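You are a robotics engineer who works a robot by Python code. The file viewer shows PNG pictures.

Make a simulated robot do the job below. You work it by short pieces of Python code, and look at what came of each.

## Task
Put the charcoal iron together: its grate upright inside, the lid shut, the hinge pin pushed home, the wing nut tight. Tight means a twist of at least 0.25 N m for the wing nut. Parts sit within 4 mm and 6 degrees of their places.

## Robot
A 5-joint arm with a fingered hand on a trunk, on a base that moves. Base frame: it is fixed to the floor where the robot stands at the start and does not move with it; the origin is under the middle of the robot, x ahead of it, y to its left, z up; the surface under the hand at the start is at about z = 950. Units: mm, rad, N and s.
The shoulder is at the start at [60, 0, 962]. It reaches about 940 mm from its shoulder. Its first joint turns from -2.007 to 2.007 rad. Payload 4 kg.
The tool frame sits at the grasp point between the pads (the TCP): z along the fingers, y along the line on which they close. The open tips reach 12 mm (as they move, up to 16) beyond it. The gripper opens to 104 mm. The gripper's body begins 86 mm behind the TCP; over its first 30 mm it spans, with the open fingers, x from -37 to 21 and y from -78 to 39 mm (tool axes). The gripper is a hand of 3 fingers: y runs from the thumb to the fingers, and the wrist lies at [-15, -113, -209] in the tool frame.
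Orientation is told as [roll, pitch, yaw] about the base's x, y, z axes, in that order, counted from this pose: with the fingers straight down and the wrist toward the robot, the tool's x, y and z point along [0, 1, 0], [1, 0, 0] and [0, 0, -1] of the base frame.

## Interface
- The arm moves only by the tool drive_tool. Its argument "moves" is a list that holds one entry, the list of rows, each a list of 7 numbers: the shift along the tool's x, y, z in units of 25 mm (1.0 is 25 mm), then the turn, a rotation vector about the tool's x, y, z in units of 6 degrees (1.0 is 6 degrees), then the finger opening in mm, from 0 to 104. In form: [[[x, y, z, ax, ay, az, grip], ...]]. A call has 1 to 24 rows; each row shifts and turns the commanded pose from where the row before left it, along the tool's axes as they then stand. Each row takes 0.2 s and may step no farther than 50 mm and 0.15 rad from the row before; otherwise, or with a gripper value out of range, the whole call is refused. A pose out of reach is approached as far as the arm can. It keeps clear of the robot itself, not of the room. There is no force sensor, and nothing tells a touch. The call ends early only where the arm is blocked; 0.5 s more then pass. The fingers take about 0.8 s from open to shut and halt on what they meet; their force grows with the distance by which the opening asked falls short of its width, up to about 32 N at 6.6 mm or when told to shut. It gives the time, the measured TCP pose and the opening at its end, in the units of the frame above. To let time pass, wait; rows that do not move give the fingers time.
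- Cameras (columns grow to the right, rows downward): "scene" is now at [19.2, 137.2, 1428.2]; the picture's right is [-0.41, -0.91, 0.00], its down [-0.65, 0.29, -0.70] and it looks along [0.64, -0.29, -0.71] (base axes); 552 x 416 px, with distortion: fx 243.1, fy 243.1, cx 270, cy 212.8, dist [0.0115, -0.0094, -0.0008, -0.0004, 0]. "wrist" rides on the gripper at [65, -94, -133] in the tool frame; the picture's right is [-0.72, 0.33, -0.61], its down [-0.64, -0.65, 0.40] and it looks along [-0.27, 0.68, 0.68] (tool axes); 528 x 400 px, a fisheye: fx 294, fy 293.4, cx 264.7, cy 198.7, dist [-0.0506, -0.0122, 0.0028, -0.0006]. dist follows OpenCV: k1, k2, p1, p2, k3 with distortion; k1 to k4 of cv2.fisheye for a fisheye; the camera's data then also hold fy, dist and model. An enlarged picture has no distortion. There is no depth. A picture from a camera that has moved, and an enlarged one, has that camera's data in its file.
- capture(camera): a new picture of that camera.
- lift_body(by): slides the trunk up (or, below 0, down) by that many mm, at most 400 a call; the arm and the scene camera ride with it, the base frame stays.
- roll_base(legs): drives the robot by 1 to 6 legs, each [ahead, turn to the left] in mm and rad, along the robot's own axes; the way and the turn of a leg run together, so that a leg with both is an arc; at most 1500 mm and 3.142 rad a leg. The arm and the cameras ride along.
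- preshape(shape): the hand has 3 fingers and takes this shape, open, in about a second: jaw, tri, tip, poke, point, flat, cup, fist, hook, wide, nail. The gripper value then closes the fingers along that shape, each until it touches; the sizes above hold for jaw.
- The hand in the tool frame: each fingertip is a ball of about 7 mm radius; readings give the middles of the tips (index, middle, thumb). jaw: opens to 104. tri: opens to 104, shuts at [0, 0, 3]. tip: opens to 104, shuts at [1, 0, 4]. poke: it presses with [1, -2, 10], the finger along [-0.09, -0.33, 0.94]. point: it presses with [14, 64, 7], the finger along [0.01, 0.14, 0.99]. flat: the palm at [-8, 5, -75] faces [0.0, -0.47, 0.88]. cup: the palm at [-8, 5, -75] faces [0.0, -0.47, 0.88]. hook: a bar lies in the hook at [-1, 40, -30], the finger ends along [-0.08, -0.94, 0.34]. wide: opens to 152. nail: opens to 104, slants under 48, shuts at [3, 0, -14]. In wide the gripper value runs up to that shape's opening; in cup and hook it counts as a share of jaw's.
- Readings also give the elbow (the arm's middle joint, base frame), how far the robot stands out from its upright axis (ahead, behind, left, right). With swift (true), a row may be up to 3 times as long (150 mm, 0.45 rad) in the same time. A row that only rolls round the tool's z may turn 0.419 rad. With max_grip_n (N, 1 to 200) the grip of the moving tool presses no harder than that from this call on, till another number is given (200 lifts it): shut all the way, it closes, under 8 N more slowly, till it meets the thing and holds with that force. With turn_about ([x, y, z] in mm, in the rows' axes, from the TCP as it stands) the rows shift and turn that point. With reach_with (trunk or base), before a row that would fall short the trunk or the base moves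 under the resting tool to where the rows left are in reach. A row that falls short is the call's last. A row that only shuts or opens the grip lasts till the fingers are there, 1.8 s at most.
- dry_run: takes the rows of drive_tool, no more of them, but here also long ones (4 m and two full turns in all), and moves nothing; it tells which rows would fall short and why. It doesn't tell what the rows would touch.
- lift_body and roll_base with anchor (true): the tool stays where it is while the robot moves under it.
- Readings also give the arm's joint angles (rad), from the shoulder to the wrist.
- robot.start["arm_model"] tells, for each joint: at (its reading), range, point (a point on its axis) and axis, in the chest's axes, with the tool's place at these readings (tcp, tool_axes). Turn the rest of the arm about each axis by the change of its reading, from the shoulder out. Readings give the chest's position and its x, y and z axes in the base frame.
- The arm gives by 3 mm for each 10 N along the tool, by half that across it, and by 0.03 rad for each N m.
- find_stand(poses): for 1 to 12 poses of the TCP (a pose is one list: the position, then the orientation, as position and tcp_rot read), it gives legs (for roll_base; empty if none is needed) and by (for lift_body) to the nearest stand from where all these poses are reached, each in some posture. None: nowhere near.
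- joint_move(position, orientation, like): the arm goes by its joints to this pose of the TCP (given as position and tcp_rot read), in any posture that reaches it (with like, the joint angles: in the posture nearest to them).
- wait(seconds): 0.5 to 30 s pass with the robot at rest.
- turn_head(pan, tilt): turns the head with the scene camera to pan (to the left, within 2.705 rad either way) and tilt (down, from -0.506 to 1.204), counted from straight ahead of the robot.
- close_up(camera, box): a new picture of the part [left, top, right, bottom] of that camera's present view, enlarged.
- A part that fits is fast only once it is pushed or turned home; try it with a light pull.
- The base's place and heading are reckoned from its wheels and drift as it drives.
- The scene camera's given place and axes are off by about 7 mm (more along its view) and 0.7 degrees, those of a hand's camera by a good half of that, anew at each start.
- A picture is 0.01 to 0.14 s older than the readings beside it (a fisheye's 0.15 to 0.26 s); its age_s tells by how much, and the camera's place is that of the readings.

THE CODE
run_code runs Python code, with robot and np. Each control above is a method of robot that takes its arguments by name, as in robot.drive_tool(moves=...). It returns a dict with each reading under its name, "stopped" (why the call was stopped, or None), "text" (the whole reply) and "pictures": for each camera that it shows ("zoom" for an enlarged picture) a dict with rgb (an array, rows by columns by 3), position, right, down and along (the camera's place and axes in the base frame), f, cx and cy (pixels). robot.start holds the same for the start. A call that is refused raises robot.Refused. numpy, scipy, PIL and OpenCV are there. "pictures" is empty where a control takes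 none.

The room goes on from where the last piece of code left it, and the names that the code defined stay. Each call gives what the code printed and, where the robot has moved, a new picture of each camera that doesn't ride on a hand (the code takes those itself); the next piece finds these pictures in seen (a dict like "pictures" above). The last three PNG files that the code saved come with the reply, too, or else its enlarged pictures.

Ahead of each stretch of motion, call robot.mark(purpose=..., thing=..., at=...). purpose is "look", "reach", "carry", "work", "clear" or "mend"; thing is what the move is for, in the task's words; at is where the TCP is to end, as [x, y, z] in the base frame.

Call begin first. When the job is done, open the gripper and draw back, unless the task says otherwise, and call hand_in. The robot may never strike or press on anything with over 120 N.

Request:
begin()

```text
The code runs in /workdir/runs/start0.
time: 0.0
position: [577.2, -346.9, 1202.3]
tcp_rot: [-0.006, 0.001, -0.605]
width: 103.8
shape: jaw
fingertips: [[6.3, 57.7, 3.2], [-11.2, 58.6, 4.0], [-0.1, -58.7, 2.0]]
joint angles: [0.614, 0.508, 0.0, 0.667, 0.0, 1.323, -0.012]
elbow: [218.1, -111.7, 1239.3]
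trunk travel left (down, up): [-475.0, 515.0]
robot x, y, heading: [0.3, -0.6, -0.003]
stands out: [640.0, 286.0, 326.0, 407.0]
chest position: [-0.9, -0.5, 962.6]
chest axes: [[1.0, 0.0, 0.0], [0.0, 1.0, 0.0], [0.0, 0.0, 1.0]]
head pan, tilt: [-0.424, 0.791]
at 0 s; pictures: scene
```

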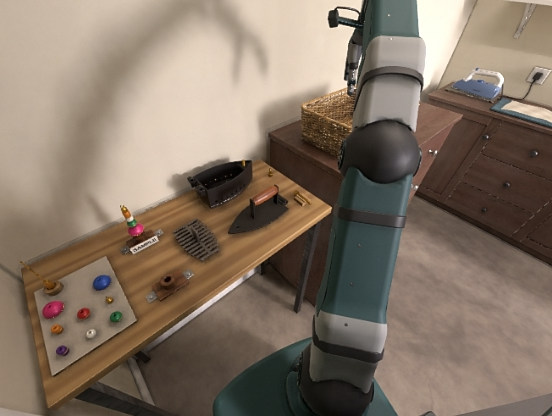

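```python
import numpy as np, cv2, json
from PIL import Image
print(robot.start.keys())
for k,v in robot.start.items():
    if k not in ('pictures',): print(k, v)
p=robot.start['pictures']['scene']
print({k:v for k,v in p.items() if k!='rgb'})
z=robot.close_up(camera='scene', box=[165,135,325,270])
print(z['text'])
print({k:v for k,v in z['pictures']['zoom'].items() if k!='rgb'}, z['pictures']['zoom']['rgb'].shape)
Image.fromarray(z['pictures']['zoom']['rgb']).save('a.png')
w=robot.capture(camera='wrist')
Image.fromarray(w['pictures']['wrist']['rgb']).save('b.png')
print({k:v for k,v in w['pictures']['wrist'].items() if k!='rgb'})
```

```text
dict_keys(['stopped', 'text', 'time', 'position', 'tcp_rot', 'width', 'shape', 'fingertips', 'joint angles', 'elbow', 'trunk travel left (down, up)', 'robot x, y, heading', 'stands out', 'chest position', 'chest axes', 'head pan, tilt', 'pictures', 'arm_model'])
stopped None
text time: 0.0
position: [577.2, -346.9, 1202.3]
tcp_rot: [-0.006, 0.001, -0.605]
width: 103.8
shape: jaw
fingertips: [[6.3, 57.7, 3.2], [-11.2, 58.6, 4.0], [-0.1, -58.7, 2.0]]
joint angles: [0.614, 0.508, 0.0, 0.667, 0.0, 1.323, -0.012]
elbow: [218.1, -111.7, 1239.3]
trunk travel left (down, up): [-475.0, 515.0]
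robot x, y, heading: [0.3, -0.6, -0.003]
stands out: [640.0, 286.0, 326.0, 407.0]
chest position: [-0.9, -0.5, 962.6]
chest axes: [[1.0, 0.0, 0.0], [0.0, 1.0, 0.0], [0.0, 0.0, 1.0]]
head pan, tilt: [-0.424, 0.791]
time 0.0
position [577.2, -346.9, 1202.3]
tcp_rot [-0.006, 0.001, -0.605]
width 103.8
shape jaw
fingertips [[6.3, 57.7, 3.2], [-11.2, 58.6, 4.0], [-0.1, -58.7, 2.0]]
joint angles [0.614, 0.508, 0.0, 0.667, 0.0, 1.323, -0.012]
elbow [218.1, -111.7, 1239.3]
trunk travel left (down, up) [-475.0, 515.0]
robot x, y, heading [0.3, -0.6, -0.003]
stands out [640.0, 286.0, 326.0, 407.0]
chest position [-0.9, -0.5, 962.6]
chest axes [[1.0, 0.0, 0.0], [0.0, 1.0, 0.0], [0.0, 0.0, 1.0]]
head pan, tilt [-0.424, 0.791]
arm_model {'at': [0.61523, 0.50737, 0.0, 0.66619, 0.0, 1.32244, -0.01239], 'range': [[-1.95477, 1.95477], [-0.31416, 2.70526], [0.0, 0.0], [0.03491, 2.56563], [0.0, 0.0], [-2.00713, 2.00713], [-3.00197, 3.00197]], 'point': [[60.0, 0.0, -99.9], [60.0, 0.0, 0.1], [100.4, -28.5, 89.1], [221.3, -114.0, 278.5], [294.9, -166.0, 356.9], [476.5, -294.3, 450.2], [510.9, -318.6, 394.3]], 'axis': [[0.0, 0.0, -1.0], [0.5771, 0.8167, 0.0], [0.0, 0.0, 0.0], [0.5771, 0.8167, 0.0], [0.0, 0.0, 0.0], [0.5771, 0.8167, 0.0], [0.4915, -0.3473, -0.7986]], 'slides': [False, False, False, False, False, False, False], 'tcp': [577.6, -347.8, 240.9], 'tool_axes': [[0.569, 0.8223, -0.0074], [0.8223, -0.569, 0.0], [-0.0042, -0.0061, -1.0]]}
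{'position': array([  19.2,  137.2, 1428.2]), 'right': array([-0.4108, -0.9117,  0.    ]), 'down': array([-0.648 ,  0.292 , -0.7035]), 'along': array([ 0.6414, -0.289 , -0.7107]), 'f': 243.1, 'cx': 270.0, 'cy': 212.8, 'fy': 243.1, 'dist': array([ 0.0115, -0.0094, -0.0008, -0.0004,  0.    ]), 'model': 'radial', 'age_s': 0.095}
3.09 times; it has an f, cx and cy of its own
{'position': array([  19.2,  137.2, 1428.2]), 'right': array([-0.4108, -0.9117,  0.    ]), 'down': array([-0.648 ,  0.292 , -0.7035]), 'along': array([ 0.6414, -0.289 , -0.7107]), 'f': 752.3, 'cx': 352.9, 'cy': 240.1, 'age_s': 0.095} (417, 552, 3)
{'position': array([ 536.6, -239.9, 1334.5]), 'right': array([-0.1375, -0.7721,  0.6204]), 'down': array([-0.9037, -0.1587, -0.3978]), 'along': array([ 0.4056, -0.6153, -0.6759]), 'f': 294.0, 'cx': 264.7, 'cy': 198.7, 'fy': 293.4, 'dist': array([-0.0506, -0.0122,  0.0028, -0.0006]), 'model': 'fisheye', 'age_s': 0.171}
at 0 s; pictures: a.png, b.png
```

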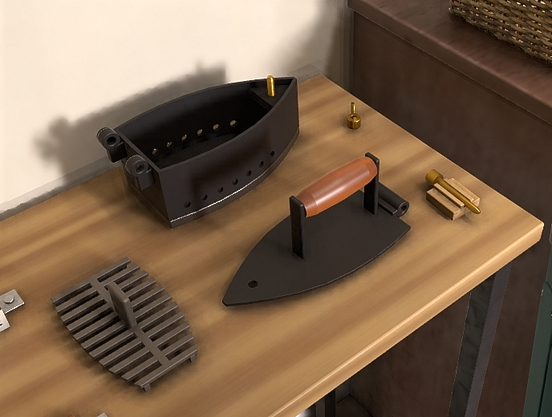

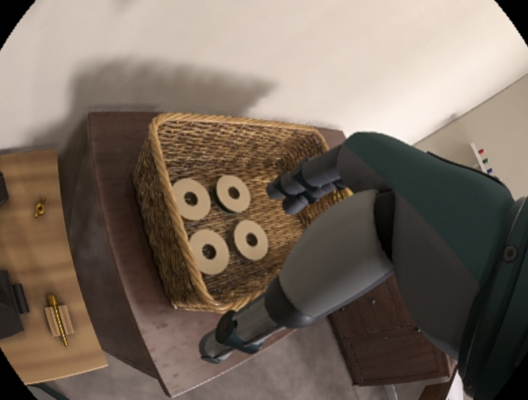

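```python
def zoom(cam, box, name=None):
    z=robot.close_up(camera=cam, box=box)['pictures']['zoom']
    if name: Image.fromarray(z['rgb']).save(name)
    return z
Z={}
Z['body']=zoom('scene',[180,148,272,217],'a.png')
Z['lid']=zoom('scene',[222,172,314,241],'b.png')
Z['grate']=zoom('scene',[155,205,247,274],'c.png')
for k in Z: print(k,{a:b for a,b in Z[k].items() if a!='rgb'},Z[k]['rgb'].shape)
```

```text
body {'position': array([  19.2,  137.2, 1428.2]), 'right': array([-0.4108, -0.9117,  0.    ]), 'down': array([-0.648 ,  0.292 , -0.7035]), 'along': array([ 0.6414, -0.289 , -0.7107]), 'f': 1460.2, 'cx': 539.7, 'cy': 390.2, 'age_s': 0.095} (417, 552, 3)
lid {'position': array([  19.2,  137.2, 1428.2]), 'right': array([-0.4108, -0.9117,  0.    ]), 'down': array([-0.648 ,  0.292 , -0.7035]), 'along': array([ 0.6414, -0.289 , -0.7107]), 'f': 1458.8, 'cx': 287.8, 'cy': 246.3, 'age_s': 0.095} (417, 552, 3)
grate {'position': array([  19.2,  137.2, 1428.2]), 'right': array([-0.4108, -0.9117,  0.    ]), 'down': array([-0.648 ,  0.292 , -0.7035]), 'along': array([ 0.6414, -0.289 , -0.7107]), 'f': 1462.9, 'cx': 690.1, 'cy': 47.9, 'age_s': 0.095} (417, 552, 3)
at 0 s; pictures: a.png, b.png, c.png
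```

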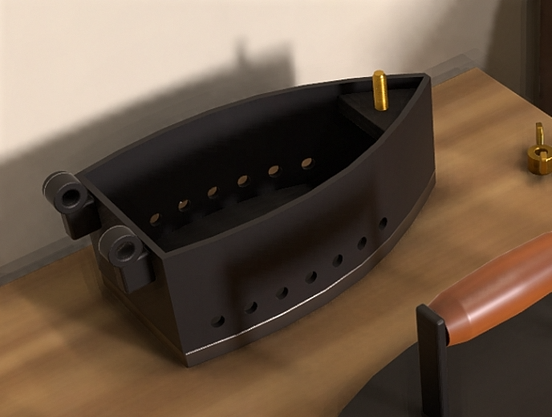

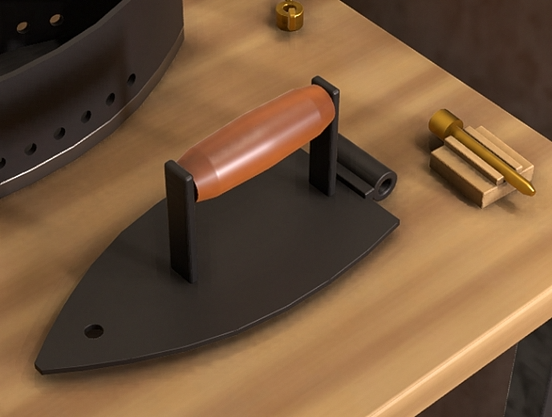

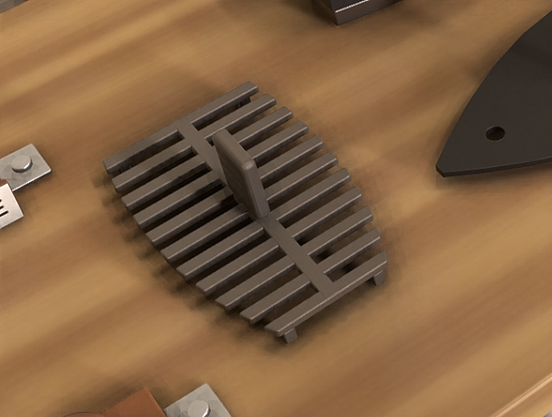

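```python
Z['pin']=zoom('scene',[250,155,342,224],'a.png')
Z['wpin']=zoom('wrist',[0,260,160,381],'b.png')
Z['wnut']=zoom('wrist',[0,140,160,261],'c.png')
for k in ['pin','wpin','wnut']: print(k,{a:b for a,b in Z[k].items() if a!='rgb'},Z[k]['rgb'].shape)
```

```text
pin {'position': array([  19.2,  137.2, 1428.2]), 'right': array([-0.4108, -0.9117,  0.    ]), 'down': array([-0.648 ,  0.292 , -0.7035]), 'along': array([ 0.6414, -0.289 , -0.7107]), 'f': 1458.8, 'cx': 120.0, 'cy': 347.9, 'age_s': 0.095} (417, 552, 3)
wpin {'position': array([ 536.6, -239.9, 1334.5]), 'right': array([-0.1375, -0.7721,  0.6204]), 'down': array([-0.9037, -0.1587, -0.3978]), 'along': array([ 0.4056, -0.6153, -0.6759]), 'f': 274.9, 'cx': 589.3, 'cy': -61.7, 'age_s': 0.171} (528, 528, 3)
wnut {'position': array([ 536.6, -239.9, 1334.5]), 'right': array([-0.1375, -0.7721,  0.6204]), 'down': array([-0.9037, -0.1587, -0.3978]), 'along': array([ 0.4056, -0.6153, -0.6759]), 'f': 487.5, 'cx': 710.5, 'cy': 258.6, 'age_s': 0.171} (528, 528, 3)
at 0 s; pictures: a.png, b.png, c.png
```

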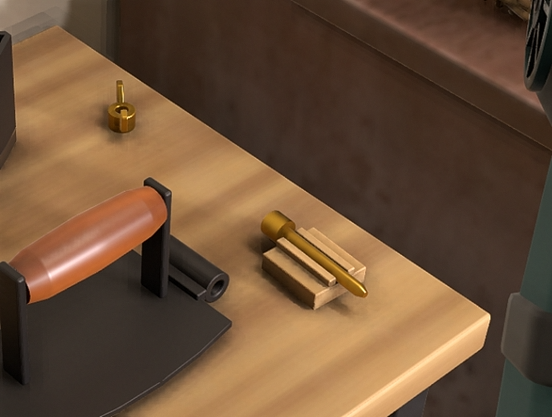

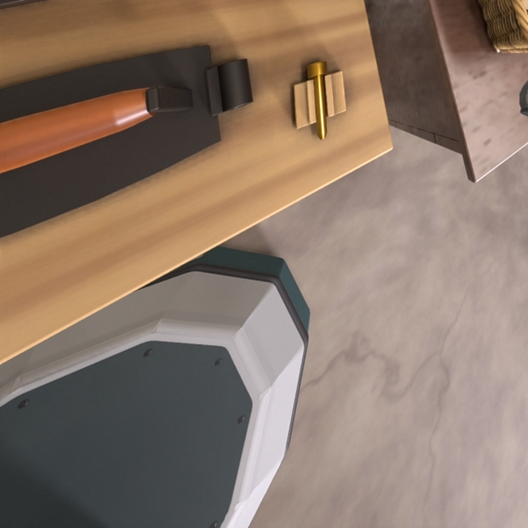

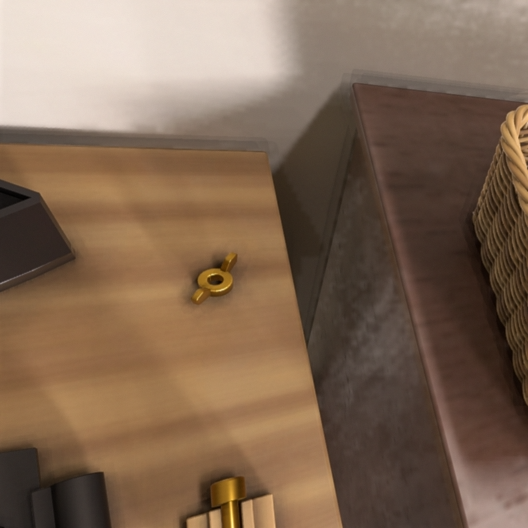

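```python
def ray(p,u,v):
    f=p['f']; fy=p.get('fy',f)
    x=(u-p['cx'])/f; y=(v-p['cy'])/fy
    m=p.get('model')
    if m=='fisheye':
        K=np.array([[f,0,p['cx']],[0,fy,p['cy']],[0,0,1.]])
        x,y=cv2.fisheye.undistortPoints(np.array([[[u,v]]],float),K,np.array(p['dist'],float))[0,0]
    elif m=='radial':
        K=np.array([[f,0,p['cx']],[0,fy,p['cy']],[0,0,1.]])
        x,y=cv2.undistortPoints(np.array([[[u,v]]],float),K,np.array(p['dist'],float))[0,0]
    d=np.array(p['right'])*x+np.array(p['down'])*y+np.array(p['along'])
    return np.array(p['position'],float), d/np.linalg.norm(d)
def onz(p,u,v,z):
    o,d=ray(p,u,v); return o+d*(z-o[2])/d[2]
def tri(*obs):
    A=np.zeros((3,3)); b=np.zeros(3); rs=[]
    for p,u,v in obs:
        o,d=ray(p,u,v); M=np.eye(3)-np.outer(d,d); A+=M; b+=M@o; rs.append((o,M))
    X=np.linalg.solve(A,b)
    return X.round(1), [round(float(np.linalg.norm(M@(X-o))),1) for o,M in rs]
def proj(p,X):
    X=np.atleast_2d(np.array(X,float))-np.array(p['position'])
    c=np.stack([X@np.array(p['right']),X@np.array(p['down']),X@np.array(p['along'])],1)
    f=p['f']; fy=p.get('fy',f); m=p.get('model')
    K=np.array([[f,0,p['cx']],[0,fy,p['cy']],[0,0,1.]])
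    if m=='fisheye':
        return cv2.fisheye.projectPoints(c[None],np.zeros(3),np.zeros(3),K,np.array(p['dist'],float))[0][0]
    if m=='radial':
        return cv2.projectPoints(c,np.zeros(3),np.zeros(3),K,np.array(p['dist'],float))[0][:,0]
    return np.stack([f*c[:,0]/c[:,2]+p['cx'],fy*c[:,1]/c[:,2]+p['cy']],1)
np.set_printoptions(suppress=True,precision=3,linewidth=150)
print('near corner',tri((Z['pin'],490,315),(Z['wpin'],393,149)))
print('far corner',tri((Z['pin'],57,25),(Z['wnut'],267,152)))
print('nut',tri((Z['pin'],121,109),(Z['wnut'],215,280)))
print('pin tip',tri((Z['pin'],365,294),(Z['wpin'],323,138)))
print('lid corner',tri((Z['pin'],231,322),(Z['wpin'],221,141)))
print('body nose top',tri((Z['body'],430,75),(Z['wnut'],38,193)))
print('body nose bot',tri((Z['body'],436,183),(Z['wnut'],75,256)))
```

```text
near corner (array([ 474.3, -300.5,  854. ]), [2.4, 2.4])
far corner (array([ 840.3, -187.2,  857.8]), [3.2, 3.2])
nut (array([ 716. , -180.6,  870.5]), [3.1, 3.1])
pin tip (array([ 503.1, -233. ,  871.3]), [2.2, 2.2])
lid corner (array([ 518.5, -158.5,  864.9]), [3.2, 3.2])
body nose top (array([ 730.2, -112.3,  937.7]), [1.4, 1.4])
body nose bot (array([ 727.8, -112. ,  858.3]), [2.5, 2.5])
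at 0 s; pictures: none, as the robot has not moved
```

```python
T=855
def P(name,p,u,v,z): 
    X=onz(p,u,v,z); print(name,X.round(1)); return X
b=Z['body']
P('body heel near bottom',b,188,366,T)
P('body nose bottom',b,436,186,T)
for zz in (930,935,940):
    P('heel near top',b,165,256,zz);P('heel far top',b,78,174,zz);P('nose top',b,430,75,zz)
l=Z['lid']
P('lid nose',l,37,366,T+5);P('lid hole',l,94,331,T+5);P('lid heel near',l,399,221,T+5)
P('post1 bottom',l,185,278,T+5);P('post2 bottom',l,323,192,T+5)
g=Z['grate']
for n,(u,v) in dict(a=(105,163),b=(253,83),c=(386,262),d=(275,333),tab0=(262,217)).items(): P('grate '+n,g,u,v,T+12)
P('foot',g,291,342,T);P('foot',g,380,284,T)
sc=robot.start['pictures']['scene']
for u,v in [(22,262),(48,410),(331,208),(262,160)]: P('table',sc,u,v,T)
def ortho(p,x0,x1,y0,y1,z,s=2):
    xs=np.arange(x1,x0,-1/s); ys=np.arange(y1,y0,-1/s)
    XX,YY=np.meshgrid(xs,ys,indexing='ij')
    uv=proj(p,np.stack([XX.ravel(),YY.ravel(),np.full(XX.size,z)],1)).reshape(*XX.shape,2).astype(np.float32)
    return cv2.remap(p['rgb'],uv[...,0],uv[...,1],cv2.INTER_CUBIC)
Z['all']=zoom('scene',[165,135,325,270])
Image.fromarray(ortho(Z['all'],350,850,-330,250,T+5,1.6)).save('a.png')
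Image.fromarray(ortho(sc,0,1000,-500,800,T,0.7)).save('b.png')
```

```text
body heel near bottom [635.1  76.3 855. ]
body nose bottom [ 731.8 -111.   855. ]
heel near top [641.   74.1 930. ]
heel far top [731.5 101.1 930. ]
nose top [ 743.2 -115.6  930. ]
heel near top [634.8  74.7 935. ]
heel far top [724.4 101.5 935. ]
nose top [ 735.9 -113.   935. ]
heel near top [628.6  75.3 940. ]
heel far top [717.2 101.8 940. ]
nose top [ 728.7 -110.5  940. ]
lid nose [506.4  57.1 860. ]
lid hole [516.9  23.1 860. ]
lid heel near [ 524.6 -158.5  860. ]
post1 bottom [532.8 -33.7 860. ]
post2 bottom [ 563.4 -130.   860. ]
grate a [572.1 209.4 867. ]
grate b [596.6 129.8 867. ]
grate c [455.1  98.1 867. ]
grate d [437.3 154.8 867. ]
grate tab0 [505.8 145.4 867. ]
foot [438.4 149.6 855. ]
foot [453.1 103.4 855. ]
table [642.5 606.1 855. ]
table [237.4 487.5 855. ]
table [ 472.5 -293.3  855. ]
table [ 836.3 -193.9  855. ]
at 0 s; pictures: a.png, b.png
```

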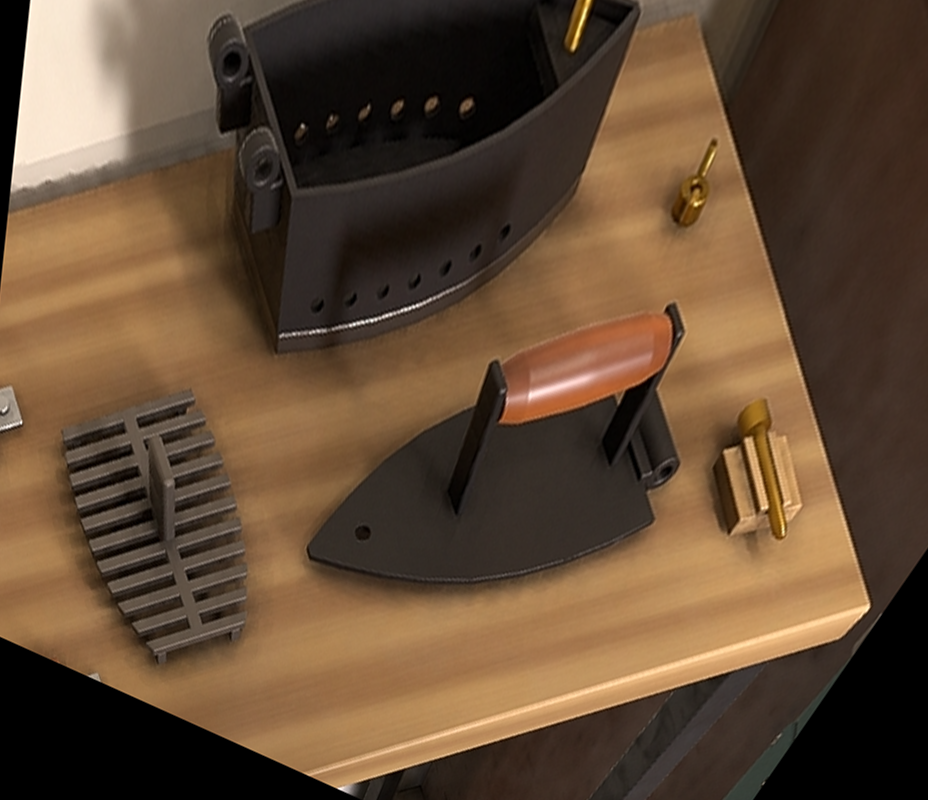

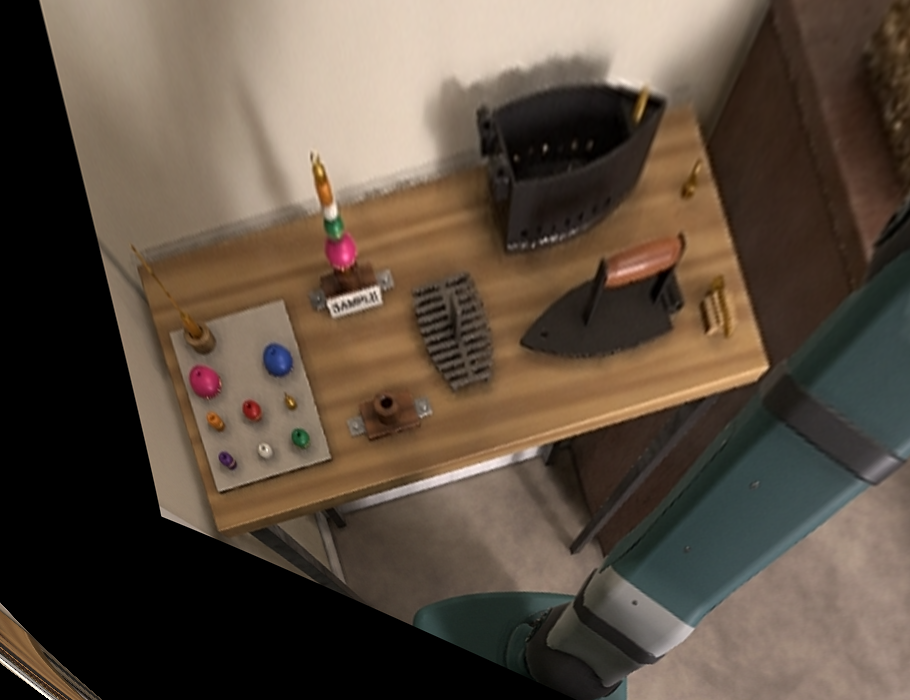

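```python
from scipy.spatial.transform import Rotation as Rot
from scipy.optimize import least_squares
AM=robot.start['arm_model']
R0=np.array([[0,1,0],[1,0,0],[0,0,-1.]]).T
def rpy2R(r): return Rot.from_euler('xyz',r).as_matrix()@R0
def R2rpy(R): return Rot.from_matrix(R@R0.T).as_euler('xyz')
print(rpy2R(robot.start['tcp_rot']).T)
TA=np.array(AM['tool_axes']).T
U,_,Vt=np.linalg.svd(TA); TA=U@Vt
CH=np.array([0,0,962.0])
def fk(q,ch=None):
    ch=CH if ch is None else ch
    R=TA.copy(); p=np.array(AM['tcp'],float)
    for i in range(6,-1,-1):
        a=np.array(AM['axis'][i],float)
        if np.linalg.norm(a)<.5: continue
        a/=np.linalg.norm(a); c=np.array(AM['point'][i],float)
        Q=Rot.from_rotvec(a*(q[i]-AM['at'][i])).as_matrix()
        p=Q@(p-c)+c; R=Q@R
    return p+ch,R
p,R=fk(robot.start['joint angles']); print(p,R2rpy(R))
a7=TA.T@np.array(AM['axis'][6]); a7/=np.linalg.norm(a7); print('roll axis in tool',a7)
W=TA.T@(np.array(AM['point'][5])-np.array(AM['tcp'])); print('wrist in tool',W)
W7=TA.T@(np.array(AM['point'][6])-np.array(AM['tcp'])); print(W7)
print(fk([0,0,0,0,0,0,0]))
r=robot.dry_run(moves=[[[0,0,0,0,0,1,104]]]); print(r['text'])
r=robot.dry_run(moves=[[[0,0,0,0,0,0.3,104]]]); print(r['text'])
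r=robot.dry_run(moves=[[[0,0,0,0,0,3,104]]]); print(r['text'])
r=robot.dry_run(moves=[[[0,1,0,1,0,0,104]]]); print(r)
Z['g2']=zoom('scene',[172,218,222,264],'a.png')
Z['n2']=zoom('scene',[255,160,285,186],'b.png')
Z['p2']=zoom('scene',[284,184,320,212],'c.png')
for k in ['g2','n2','p2']: print(k,Z[k]['f'],Z[k]['rgb'].shape)
```

```text
[[ 0.569  0.822 -0.006]
 [ 0.823 -0.569 -0.001]
 [-0.004 -0.004 -1.   ]]
[ 578.042 -347.156 1202.102] [-0.007  0.002 -0.604]
roll axis in tool [-0.     0.602  0.799]
wrist in tool [ -15.082 -113.578 -209.195]
[ -15.077  -71.463 -153.293]
(array([  95.056,   15.098, 1891.392]), array([[-0.   , -0.799,  0.602],
       [ 1.   , -0.   ,  0.   ],
       [-0.   ,  0.602,  0.799]]))
would fall short: row 1 (row 1: the arm is stretched; short by 2.0 mm and 0.07 rad; no clear posture reaches the last pose from here; it does with the base 100.0 mm ahead and 0.0 to the left; with reach_with the robot looks for a place from which the rows are in reach)
fingertips at the last pose, as now bent (base frame): [[625.0, -381.0, 1200.0], [615.0, -395.0, 1199.0], [533.0, -309.0, 1201.0]]
every row is in reach
fingertips at the last pose, as now bent (base frame): [[628.0, -377.0, 1200.0], [618.0, -392.0, 1199.0], [530.0, -313.0, 1201.0]]
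would fall short: row 1 (row 1: the arm is stretched; short by 2.0 mm and 0.279 rad; no clear posture reaches the last pose from here; it does with the tool turned by [-0.07, -0.524, 0.0] rad about the base axes; with reach_with the robot looks for a place from which the rows are in reach)
fingertips at the last pose, as now bent (base frame): [[618.0, -390.0, 1200.0], [605.0, -401.0, 1199.0], [542.0, -301.0, 1201.0]]
{'stopped': None, 'text': 'would fall short: row 1 (row 1: the arm is stretched; short by 17.0 mm and 0.07 rad; the last pose is in reach with the trunk moved by 150.0 mm; with reach_with the robot looks for a place from which the rows are in reach)\nfingertips at the last pose, as now bent (base frame): [[649.0, -390.0, 1194.0], [640.0, -404.0, 1193.0], [550.0, -328.0, 1207.0]]', 'would fall short': 'row 1 (row 1: the arm is stretched; short by 17.0 mm and 0.07 rad; the last pose is in reach with the trunk moved by 150.0 mm; with reach_with the robot looks for a place from which the rows are in reach)', 'fingertips at the last pose, as now bent (base frame)': [[649.0, -390.0, 1194.0], [640.0, -404.0, 1193.0], [550.0, -328.0, 1207.0]], 'pictures': {}}
g2 2207.2 (417, 552, 3)
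n2 3694.5 (417, 552, 3)
p2 3616.6 (417, 552, 3)
at 0 s; pictures: scene, a.png, b.png, c.png
```

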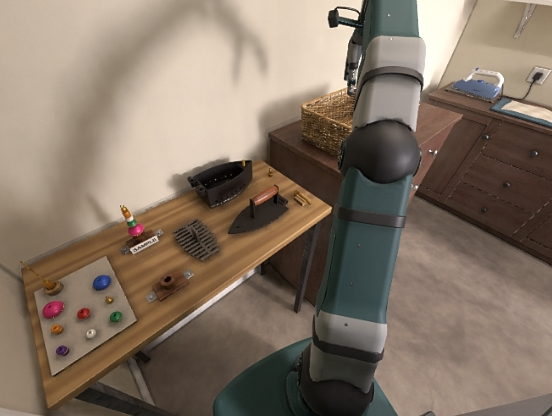

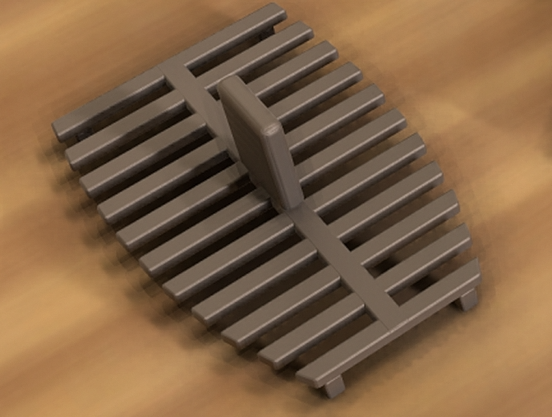

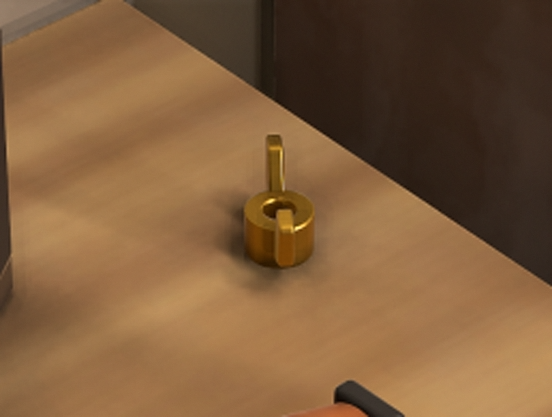

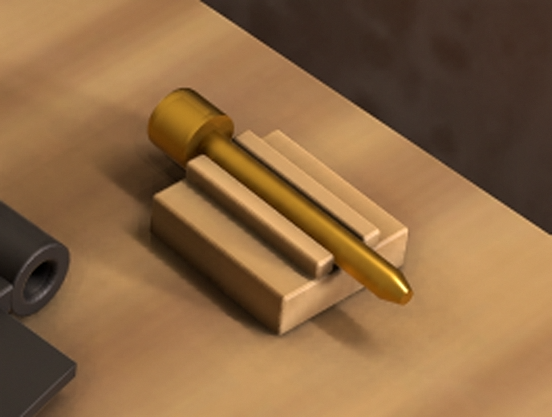

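```python
def height(p,uvb,zb,uvt):
    B=onz(p,*uvb,zb); o,d=ray(p,*uvt)
    t=((B-o)[:2]@d[:2])/(d[:2]@d[:2]); X=o+t*d
    return B.round(1),X.round(1)
g=Z['g2']
print('foot',height(g,(331,397),T,(325,378)))
for zz in (T+12,):
    A=P('wl',g,53,127,zz);B=P('wr',g,277,3,zz);C=P('nl',g,319,383,zz);D=P('nr',g,481,272,zz)
    print(np.linalg.norm(A-B),np.linalg.norm(C-D),np.linalg.norm((A+B-C-D)/2),np.arctan2(*((A+B-C-D)/2)[1::-1]))
    print('tab',height(g,(295,207),zz,(273,129)))
for zz in (900,903,906):
    P('tabtop near',g,273,129,zz);P('tabtop far',g,227,76,zz)
P('tabw',g,287,210,T+12);P('tabw',g,303,203,T+12)
n=Z['n2']
print('hub',height(n,(280,268),T,(280,228)))
P('hub l',n,245,208,T+12);P('hub r',n,314,208,T+12);P('hub c',n,279,208,T+12)
w=Z['wnut']
print(tri((n,279,208),(w,215,280)),tri((n,274,135),(w,235,254)),tri((n,284,222),(w,195,300)))
p=Z['p2']
print('cradle',height(p,(279,335),T,(283,298)))
P('c1',p,279,335,T);P('c2',p,150,230,T);P('c3',p,408,262,T)
for zz in (T+16,T+18):
    P('tip',p,407,295,zz);P('head end',p,180,118,zz);P('head front',p,206,141,zz)
    P('head l',p,153,138,zz);P('head r',p,210,102,zz)
    P('shaft l',p,345,272,zz);P('shaft r',p,372,253,zz)
l=Z['lid']
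print('post1',height(l,(192,284),T+5,(188,180)))
print('post2',height(l,(330,197),T+5,(334,92)))
print('lid',height(l,(399,226),T,(399,220)))
Z['h2']=zoom('scene',[183,168,217,200],'a.png')
Z['k2']=zoom('scene',[262,184,298,216],'b.png')
Z['s2']=zoom('scene',[228,152,262,180],'c.png')
```

```text
foot (array([438.6, 150.9, 855. ]), array([438.6, 150.8, 865.1]))
wl [571.9 210.1 867. ]
wr [597.9 130.  867. ]
nl [436.2 152.8 867. ]
nr [456.   97.1 867. ]
84.24285182631714 59.10558293261166 145.89366442508884 0.31416221310410863
tab (array([505.5, 144.4, 867. ]), array([505.5, 143.3, 905.2]))
tabtop near [510.4 143.4 900. ]
tabtop far [538.4 151.9 900. ]
tabtop near [507.6 143.3 903. ]
tabtop far [535.5 151.9 903. ]
tabtop near [504.8 143.3 906. ]
tabtop far [532.5 151.8 906. ]
tabw [505.4 147.  867. ]
tabw [506.1 141.7 867. ]
hub (array([ 714.6, -177.4,  855. ]), array([ 714.6, -177.4,  867.5]))
hub l [ 726.6 -173.1  867. ]
hub r [ 719.4 -189.1  867. ]
hub c [ 723.1 -181.   867. ]
(array([ 715.9, -180.7,  870.4]), [2.9, 2.9]) (array([ 734.5, -187.8,  878.6]), [3.1, 3.1]) (array([ 697. , -174.4,  880.2]), [3.8, 3.8])
cradle (array([ 518.9, -208.3,  855. ]), array([ 519. , -208.1,  866.6]))
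c1 [ 518.9 -208.3  855. ]
c2 [ 562.6 -198.3  855. ]
c3 [ 528. -248.  855.]
tip [ 504.4 -231.3  871. ]
head end [ 579.4 -214.1  871. ]
head front [ 569.5 -215.7  871. ]
head l [ 575.6 -204.8  871. ]
head r [ 581.6 -223.4  871. ]
shaft l [ 516.8 -222.5  871. ]
shaft r [ 519.8 -231.3  871. ]
tip [ 502.7 -230.   873. ]
head end [ 577.4 -212.8  873. ]
head front [ 567.6 -214.4  873. ]
head l [ 573.6 -203.6  873. ]
head r [ 579.6 -222.1  873. ]
shaft l [ 515.  -221.2  873. ]
shaft r [ 518. -230.  873.]
post1 (array([527.2, -35.5, 860. ]), array([526.7, -37. , 935.4]))
post2 (array([ 558. , -131.8,  860. ]), array([ 557.8, -132.3,  936.5]))
lid (array([ 525.5, -159.3,  855. ]), array([ 525.6, -159.1,  859.7]))
at 0 s; pictures: a.png, b.png, c.png
```

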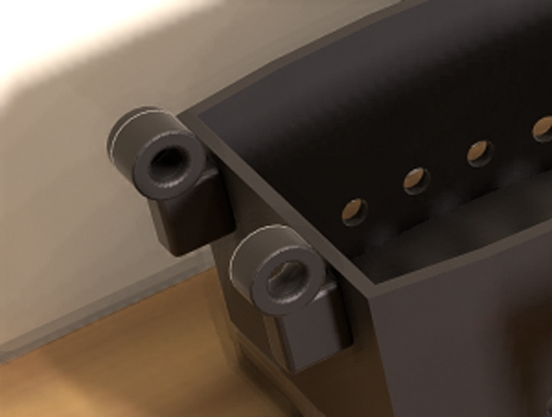

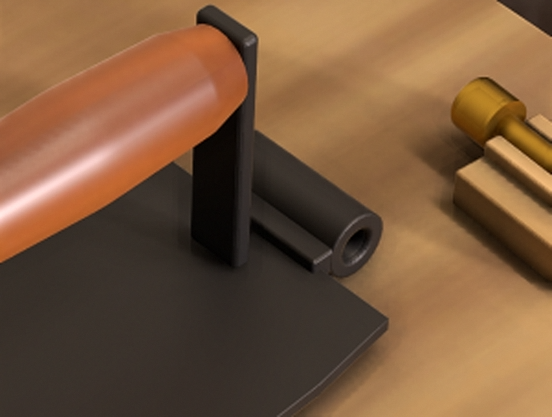

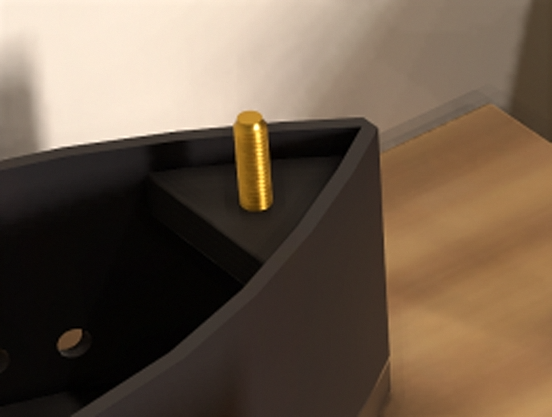

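```python
h=Z['h2'];s=Z['s2']
for zz in (935,):
    A=P('heel near outer',h,369,296,zz);B=P('heel far outer',h,178,113,zz);C=P('heel near inner',h,378,284,zz);D=P('heel far inner',h,197,114,zz)
    N1=P('nose',s,378,128,zz);N2=P('nose',s,366,118,zz);P('nose inner',s,361,127,zz)
print(np.linalg.norm(A-B),np.linalg.norm(C-D),np.arctan2(*(B-A)[1::-1]))
O=(A+B)/2; N=(N1+N2)/2; ax=(N-O)/np.linalg.norm(N-O); print(O,N,np.linalg.norm(N-O),np.arctan2(ax[1],ax[0]))
lat=np.array([-ax[1],ax[0],0])
def onplane(p,u,v,P0,n):
    o,d=ray(p,u,v); return o+d*((P0-o)@n)/(d@n)
def loc(X): return np.array([(X-O)@ax,(X-O)@lat,X[2]]).round(1)
print('stud top',loc(onplane(s,251,118,O,lat)),'stud base',loc(onplane(s,256,204,O,lat)))
for zz in (925,928): print('shelf',loc(onz(s,150,175,zz)),loc(onz(s,265,260,zz)))
for off in (-35,-33,-30): print('near hole',loc(onplane(h,288,281,O+lat*off,lat)))
for off in (17,19,21): print('far hole',loc(onplane(h,170,165,O+lat*off,lat)))
def cmdpose():
    out=[]
    for row in ([0,0,0],[120,0,0],[0,120,0],[0,0,120]):
        r=robot.dry_run(moves=[[row+[0,0,0,50]]])
        out.append(np.array(r['fingertips at the last pose, as now bent (base frame)']).mean(0))
    M=np.stack([(o-out[0])/3000 for o in out[1:]],1)
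    U,_,Vt=np.linalg.svd(M); return out[0],U@Vt
f0,Rc=cmdpose(); print(f0,Rc.T,R2rpy(Rc)); print(f0-Rc@np.array(robot.start['fingertips']).mean(0))
f0,Rc=cmdpose(); print(f0,Rc.T,R2rpy(Rc))
```

```text
heel near outer [633.8  76.2 935. ]
heel far outer [725.3 103.  935. ]
heel near inner [637.3  73.1 935. ]
heel far inner [722.9  98.7 935. ]
nose [ 733.8 -112.6  935. ]
nose [ 739.  -111.5  935. ]
nose inner [ 735.9 -109.   935. ]
95.37066586986163 89.314533555296 0.28511252214599836
[679.544  89.607 935.   ] [ 736.414 -112.048  935.   ] 209.52046053357202 -1.295919146352045
stud top [174.9   0.  950.9] stud base [174.1   0.  927.1]
shelf [163.2  29.3 925. ] [164.  -17.6 925. ]
shelf [160.9  25.4 928. ] [161.6 -21.2 928. ]
near hole [-13.4 -35.  939. ]
near hole [-12.7 -33.  937.3]
near hole [-11.6 -30.  934.8]
far hole [-16.2  17.  944.4]
far hole [-15.6  19.  942.8]
far hole [-14.9  21.  941.3]
Traceback (most recent call last):
  File "code8", line 22, in <module>
    f0,Rc=cmdpose(); print(f0,Rc.T,R2rpy(Rc)); print(f0-Rc@np.array(robot.start['fingertips']).mean(0))
          ~~~~~~~^^
  File "code8", line 18, in cmdpose
    r=robot.dry_run(moves=[[row+[0,0,0,50]]])
Refused: 120 is not a number from -60 to 60
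at 0 s; pictures: scene
```

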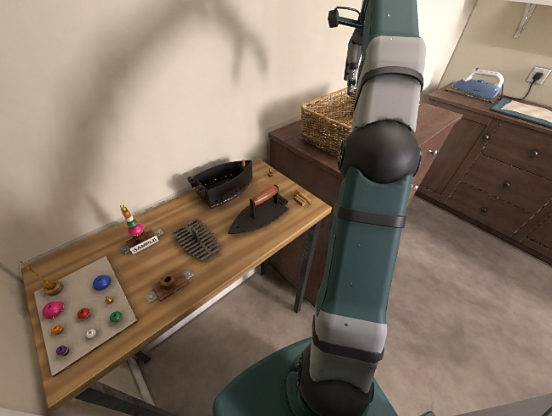

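```python
def cmdpose():
    out=[]
    for row in ([0,0,0],[60,0,0],[0,60,0],[0,0,60]):
        r=robot.dry_run(moves=[[row+[0,0,0,50]]*2])
        out.append(np.array(r['fingertips at the last pose, as now bent (base frame)']).mean(0))
    M=np.stack([(o-out[0])/3000 for o in out[1:]],1)
    U,_,Vt=np.linalg.svd(M); return out[0],U@Vt
f0,Rc=cmdpose(); print(f0,Rc.T,R2rpy(Rc)); print(f0-Rc@np.array(robot.start['fingertips']).mean(0))
f0,Rc=cmdpose(); print(f0,Rc.T,R2rpy(Rc))
print(TA.T,R2rpy(TA))
wp=w if False else robot.capture(camera='wrist')
print(wp['text'])
W0=wp['pictures']['wrist']
Rm=rpy2R(robot.start['tcp_rot']); pm=np.array(robot.start['position'])
print(Rm.T@(W0['position']-pm), Rm.T@W0['right'],Rm.T@W0['down'],Rm.T@W0['along'])
im=cv2.resize(W0['rgb'],None,fx=2,fy=2,interpolation=cv2.INTER_CUBIC)
for t in robot.start['fingertips']:
    X=pm+Rm@np.array(t); u,v=proj(W0,X)[0]; d=np.linalg.norm(X-W0['position'])
    cv2.circle(im,(int(2*u+.5),int(2*v+.5)),int(2*294*7/d),(255,255,0),1)
Image.fromarray(im).save('a.png')
```

```text
[ 592.667 -360.    1200.   ] [[ 0.569  0.822 -0.008]
 [ 0.822 -0.569 -0.   ]
 [-0.004 -0.006 -1.   ]] [-0.008  0.    -0.605]
[ 577.839 -347.686 1203.054]
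[ 592.667 -360.    1200.   ] [[ 0.569  0.822 -0.008]
 [ 0.822 -0.569 -0.   ]
 [-0.004 -0.006 -1.   ]] [-0.008  0.    -0.605]
[[ 0.569  0.822 -0.007]
 [ 0.822 -0.569  0.   ]
 [-0.004 -0.006 -1.   ]] [-0.007 -0.    -0.605]
taken
[  64.122  -94.383 -132.493] [-0.717  0.325 -0.616] [-0.642 -0.653  0.402] [-0.271  0.684  0.677]
at 0 s; pictures: scene, a.png
```

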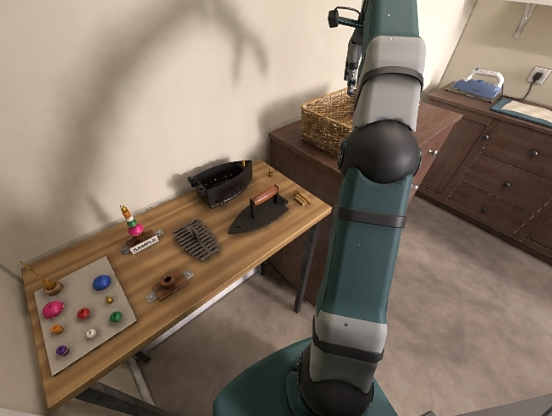

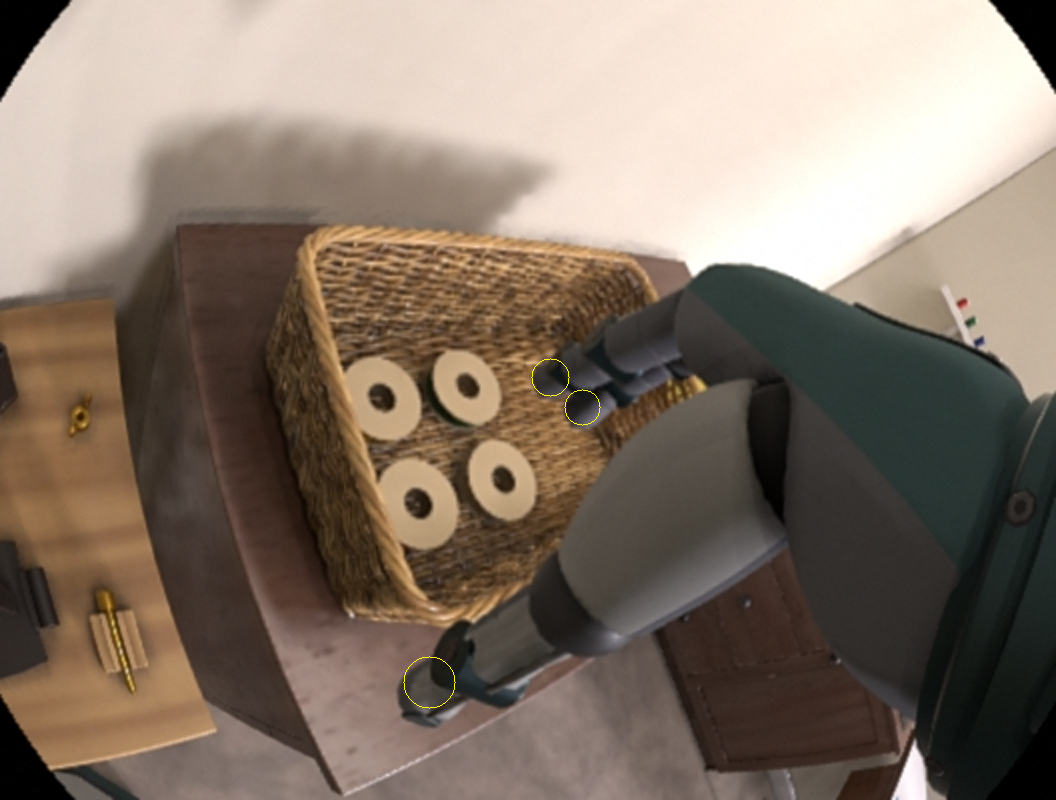

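```python
from scipy.interpolate import PchipInterpolator
a0=R0@a7; TH0=np.arcsin(-a0[2]); SH=np.array([60.,0.]); D=np.pi/180
def Rz(a): return Rot.from_rotvec([0,0,a]).as_matrix()
def Ry(a): return Rot.from_rotvec([0,a,0]).as_matrix()
def ori(A,th,r): return Rz(A)@Ry(th-TH0)@Rot.from_rotvec(a0*r).as_matrix()@R0
def pose(s,off=np.zeros(3)):
    # s = x,y,z of tool point off, pitch of the roll axis, roll
    p=np.array(s[:3],float); A=np.arctan2(p[1]-SH[1],p[0]-SH[0])
    for _ in range(12):
        R=ori(A,s[3],s[4]); w=p+R@(W-off); A=np.arctan2(w[1]-SH[1],w[0]-SH[0])
    R=ori(A,s[3],s[4]); return p-R@off,R,A
def state_of(p,R):
    w=p+R@W; A=np.arctan2(w[1]-SH[1],w[0]-SH[0]); a=Rz(-A)@R@a7
    th=np.arctan2(-a[2],a[0]); Q=(Rz(A)@Ry(th-TH0)).T@R@R0.T
    return np.array([*p,th,Rot.from_matrix(Q).as_rotvec()@a0])
L1,L2=341.3,356.5
def joints(s,shz):
    p,R,A=pose(s); w=p+R@W; r=np.hypot(w[0]-SH[0],w[1]-SH[1]); z=w[2]-shz; d=np.hypot(r,z)
    if d>L1+L2: return 'far',round(d)
    e=np.arccos((d*d-L1*L1-L2*L2)/(2*L1*L2)); q1=np.arctan2(r,z)-np.arctan2(L2*np.sin(e),L1+L2*np.cos(e))
    o1=0.6170-0.50737; o3=(np.arctan2(312.5,171.7)-0.6170)-0.66619
    J1=q1-o1; J3=e-o3; return np.round([-A,J1,J3,s[3]+np.pi/2-J1-J3,s[4]],2),round(d)
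S=state_of(np.array(AM['tcp'])+CH,TA); print(S,joints(S,962))
CP,CR=np.array(AM['tcp'])+CH,TA.copy(); G=104.
def rows_to(poses,grips,p=None,R=None):
    p=CP if p is None else p; R=CR if R is None else R; rows=[]
    for (p2,R2),g in zip(poses,grips):
        rows.append([*map(float,R.T@(p2-p)/25),*map(float,Rot.from_matrix(R.T@R2).as_rotvec()/(6*D)),float(g)]); p,R=p2,R2
    return rows
def plan(wps,grip=None,v=35,wv=0.13,ease=True,nmin=1,off=np.zeros(3),gspan=(0,1)):
    s0=S.copy(); s0[:3]=CP+CR@off
    pts=np.array([s0]+[np.array(w,float) for w in wps])
    seg=[max(np.linalg.norm(b[:3]-a[:3])/v,np.hypot(b[3]-a[3],b[4]-a[4])/wv,1e-6) for a,b in zip(pts,pts[1:])]
    t=np.r_[0,np.cumsum(seg)]; f=PchipInterpolator(t,pts)
    n=max(nmin,int(np.ceil(t[-1]))+(1 if ease else 0))
    while True:
        wts=np.ones(n)
        if ease and n>=3: wts[0]=wts[-1]=.5
        u=np.cumsum(wts)/wts.sum(); ss=f(u*t[-1])
        ps=[pose(s,off)[:2] for s in ss]
        g1=G if grip is None else grip
        gs=G+(g1-G)*np.clip((u-gspan[0])/(gspan[1]-gspan[0]),0,1)
        rows=rows_to(ps,gs); a=np.array(rows)
        if np.linalg.norm(a[:,:3],axis=1).max()*25<49 and np.linalg.norm(a[:,3:6],axis=1).max()*6*D<.148: break
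        n+=1
    last=ss[-1].copy(); last[:3]=ps[-1][0]
    return rows,ps,last,g1
LOG=[]
def show(r):
    print('stopped',r['stopped'],'t',r['time'],'pos',r['position'],'rot',r['tcp_rot'],'w',r['width'],'chest',r['chest position'],'q',r['joint angles'])
    print('  err',(np.array(r['position'])-CP).round(1),Rot.from_matrix(rpy2R(r['tcp_rot'])@CR.T).as_rotvec().round(3),'tips',r['fingertips'])
def go(wps,grip=None,dry=False,kw={},**k):
    global S,CP,CR,G,last
    rows,ps,s,g=plan(wps,grip,**k)
    if dry:
        print(len(rows),robot.dry_run(moves=[rows[:24]])['text']); return
    for i in range(0,len(rows),24):
        last=robot.drive_tool(moves=[rows[i:i+24]],**kw); LOG.append(last)
        if last['stopped']: print('STOPPED',last['text']); G=g; return last
    S=s; CP,CR=ps[-1]; G=g; show(last); return last
def snap(name,cam='wrist',save=None,k=2):
    p=robot.capture(camera=cam)['pictures'][cam]; p['rd']=last; Z[name]=p
    if save: Image.fromarray(cv2.resize(p['rgb'],None,fx=k,fy=k,interpolation=cv2.INTER_CUBIC)).save(save)
    return p
for nm,s in dict(gp=[519,147,888,90*D,1.57],gpl=[700,12,900,55*D,-.3],gup=[700,12,1010,55*D,-.3],lp=[548,-82,925,90*D,-.47],lmid=[640,-30,1050,90*D,1.2],lpl=[700,10,1005,90*D,2.87],lup=[700,10,1045,90*D,2.87],pin=[575,-214,872,90*D,-2.2],pin2=[640,95,945,90*D,1.4],nut=[716,-180,865,53*D,0],stud=[727,-80,950,53*D,0]).items():
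    print(nm,joints(s,962),joints(s,1112))
```

```text
[ 577.6   -347.8   1202.9      0.925   -0.012] (array([ 0.62,  0.51,  0.66,  1.32, -0.01]), 680)
gp (array([-0.24,  0.32,  1.79,  1.03,  1.57]), 493) (array([-0.24,  0.57,  1.9 ,  0.67,  1.57]), 466)
gpl (array([-0.01,  0.52,  1.51,  0.5 , -0.3 ]), 558) (array([-0.01,  0.74,  1.6 ,  0.18, -0.3 ]), 536)
gup (array([-0.01,  0.45,  1.3 ,  0.78, -0.3 ]), 597) (array([-0.01,  0.57,  1.55,  0.41, -0.3 ]), 548)
lp (array([ 0.16,  0.47,  1.45,  1.22, -0.47]), 569) (array([ 0.16,  0.66,  1.61,  0.88, -0.47]), 535)
lmid (array([0.12, 0.62, 0.85, 1.66, 1.2 ]), 663) (array([0.12, 0.63, 1.27, 1.24, 1.2 ]), 604)
lpl (array([-0.02,  0.71,  0.85,  1.59,  2.87]), 663) (array([-0.02,  0.75,  1.2 ,  1.2 ,  2.87]), 616)
lup (array([-0.02,  0.75,  0.65,  1.74,  2.87]), 681) (array([-0.02,  0.72,  1.14,  1.29,  2.87]), 625)
pin (array([ 0.33,  0.56,  1.46,  1.12, -2.2 ]), 567) (array([ 0.33,  0.78,  1.55,  0.81, -2.2 ]), 548)
pin2 (array([-0.1 ,  0.6 ,  1.18,  1.35,  1.4 ]), 618) (array([-0.1 ,  0.74,  1.39,  1.01,  1.4 ]), 582)
nut (array([0.29, 0.65, 1.41, 0.43, 0.  ]), 578) (array([0.29, 0.89, 1.46, 0.15, 0.  ]), 568)
stud (array([0.14, 0.55, 1.33, 0.61, 0.  ]), 592) (array([0.14, 0.72, 1.49, 0.28, 0.  ]), 560)
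at 0 s; pictures: none, as the robot has not moved
```

```python
CAMp=Rm.T@(W0['position']-pm); CAMR=Rm.T@np.stack([W0['right'],W0['down'],W0['along']],1)
def predcam(s):
    p,R,A=pose(s); c=dict(W0); M=R@CAMR; c.update(position=p+R@CAMp,right=M[:,0],down=M[:,1],along=M[:,2]); return c
KP=dict(heel=[680,90,935],nose=[736,-112,935],grate=[519,147,880],lidn=[506,57,860],pin=[540,-222,872],nut=[716,-180,865])
for s in ([572,-160,1120,72*D,.6],[555,20,1050,84*D,1.2],[519,147,960,90*D,1.57]):
    c=predcam(s); print(c['position'].round(),{k:proj(c,v)[0].round().tolist() for k,v in KP.items()})
go([[572,-160,1120,72*D,.6]],grip=80,dry=True)
robot.mark(purpose='reach',thing='grate',at=[519,147,888])
go([[572,-160,1120,72*D,.6]],grip=80)
snap('w1',save='a.png');
```

```text
[ 578. -108. 1287.] {'heel': [17.0, 228.0], 'nose': [140.0, 148.0], 'grate': [36.0, 345.0], 'lidn': [87.0, 343.0], 'pin': [252.0, 272.0], 'nut': [189.0, 168.0]}
[ 600.   38. 1218.] {'heel': [108.0, 162.0], 'nose': [252.0, 34.0], 'grate': [152.0, 309.0], 'lidn': [218.0, 277.0], 'pin': [374.0, 148.0], 'nut': [289.0, 56.0]}
[ 582.  158. 1123.] {'heel': [186.0, 14.0], 'nose': [329.0, -69.0], 'grate': [231.0, 231.0], 'lidn': [308.0, 182.0], 'pin': [434.0, 56.0], 'nut': [347.0, -35.0]}
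7 every row is in reach
fingertips at the last pose, as now bent (base frame): [[611.0, -197.0, 1097.0], [598.0, -207.0, 1093.0], [536.0, -117.0, 1140.0]]
stopped None t 1.9 pos [568.6, -158.2, 1119.4] rot [0.191, 0.373, -0.87] w 80.3 chest [-1.0, -0.5, 962.6] q [0.361, 0.279, 0.0, 1.192, 0.0, 1.351, 0.604]
  err [-3.4  1.8 -0.6] [-0.002 -0.004 -0.001] tips [[6.1, 47.3, 4.6], [-11.0, 45.7, 3.6], [0.4, -48.2, 2.6]]
at 2 s; pictures: scene, a.png
```

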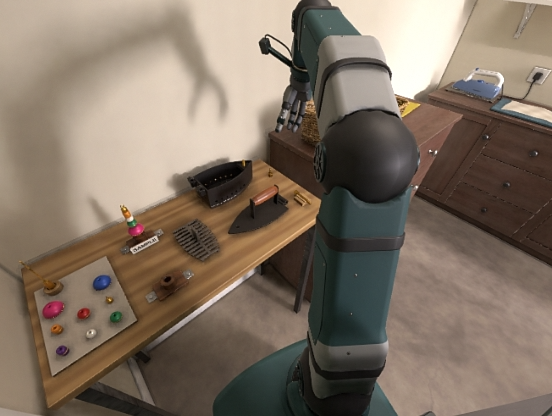

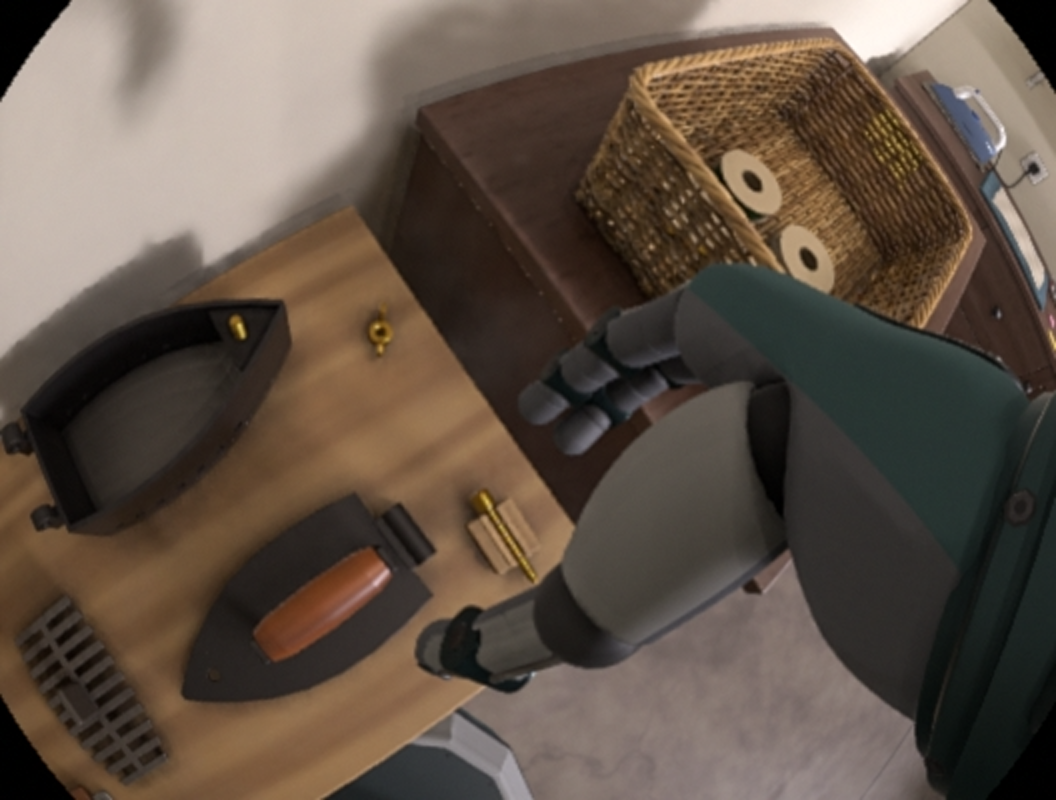

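```python
f0,Rc=cmdpose(); print((f0-Rc@np.array(last['fingertips']).mean(0)),CP,Rot.from_matrix(Rc@CR.T).as_rotvec())
print(fk(last['joint angles'])[0])
def zat(cam,base,X,half,name,save=None):
    uv=proj(base,X); c=(uv.min(0)+uv.max(0))/2; H,Wd=base['rgb'].shape[:2]
    hx=half; hy=half*H/Wd
    c[0]=np.clip(c[0],hx,Wd-hx); c[1]=np.clip(c[1],hy,H-hy)
    z=zoom(cam,[int(c[0]-hx),int(c[1]-hy),int(c[0]+hx),int(c[1]+hy)],save); z['rd']=last; Z[name]=z; return z
def sheet(names,fn,cols=2,gam=1):
    ims=[Z[n]['rgb'] for n in names]; H=max(i.shape[0] for i in ims); Wd=max(i.shape[1] for i in ims)
    out=np.zeros((H*((len(ims)+cols-1)//cols),Wd*cols,3),np.uint8)
    for k,i in enumerate(ims): out[H*(k//cols):H*(k//cols)+i.shape[0],Wd*(k%cols):Wd*(k%cols)+i.shape[1]]=(255*(i/255.)**gam).astype(np.uint8)
    Image.fromarray(out).save(fn); print(fn,[(n,Z[n]['rgb'].shape[:2],Z[n]['f']) for n in names])
b=Z['w1']
zat('wrist',b,[716,-180,865],44,'w1nut');zat('wrist',b,[545,-205,872],55,'w1pin');zat('wrist',b,[727,-85,935],44,'w1nose');zat('wrist',b,[516,20,860],44,'w1lidn')
sheet(['w1nut','w1pin','w1nose','w1lidn'],'a.png',gam=.7)
zat('wrist',b,[680,95,935],44,'w1heel');zat('wrist',b,[519,147,870],50,'w1grate');zat('wrist',b,[570,-145,870],44,'w1lidh');zat('wrist',b,[830,-190,855],44,'w1corner')
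sheet(['w1heel','w1grate','w1lidh','w1corner'],'b.png',gam=.7)
sc=seen['scene']
zat('scene',sc,np.array(last['position']),46,'s1hand','c.png');
```

```text
[ 571.563 -159.954 1119.722] [ 572. -160. 1120.] [-0.  0.  0.]
[ 570.177 -157.936 1120.674]
a.png [('w1nut', (528, 528), 1573.0), ('w1pin', (528, 528), 1297.3), ('w1nose', (528, 528), 1217.8), ('w1lidn', (528, 528), 846.5)]
b.png [('w1heel', (528, 528), 700.9), ('w1grate', (528, 528), 310.5), ('w1lidh', (528, 528), 1536.7), ('w1corner', (528, 528), 1408.7)]
at 2 s; pictures: scene, a.png, b.png, c.png
```

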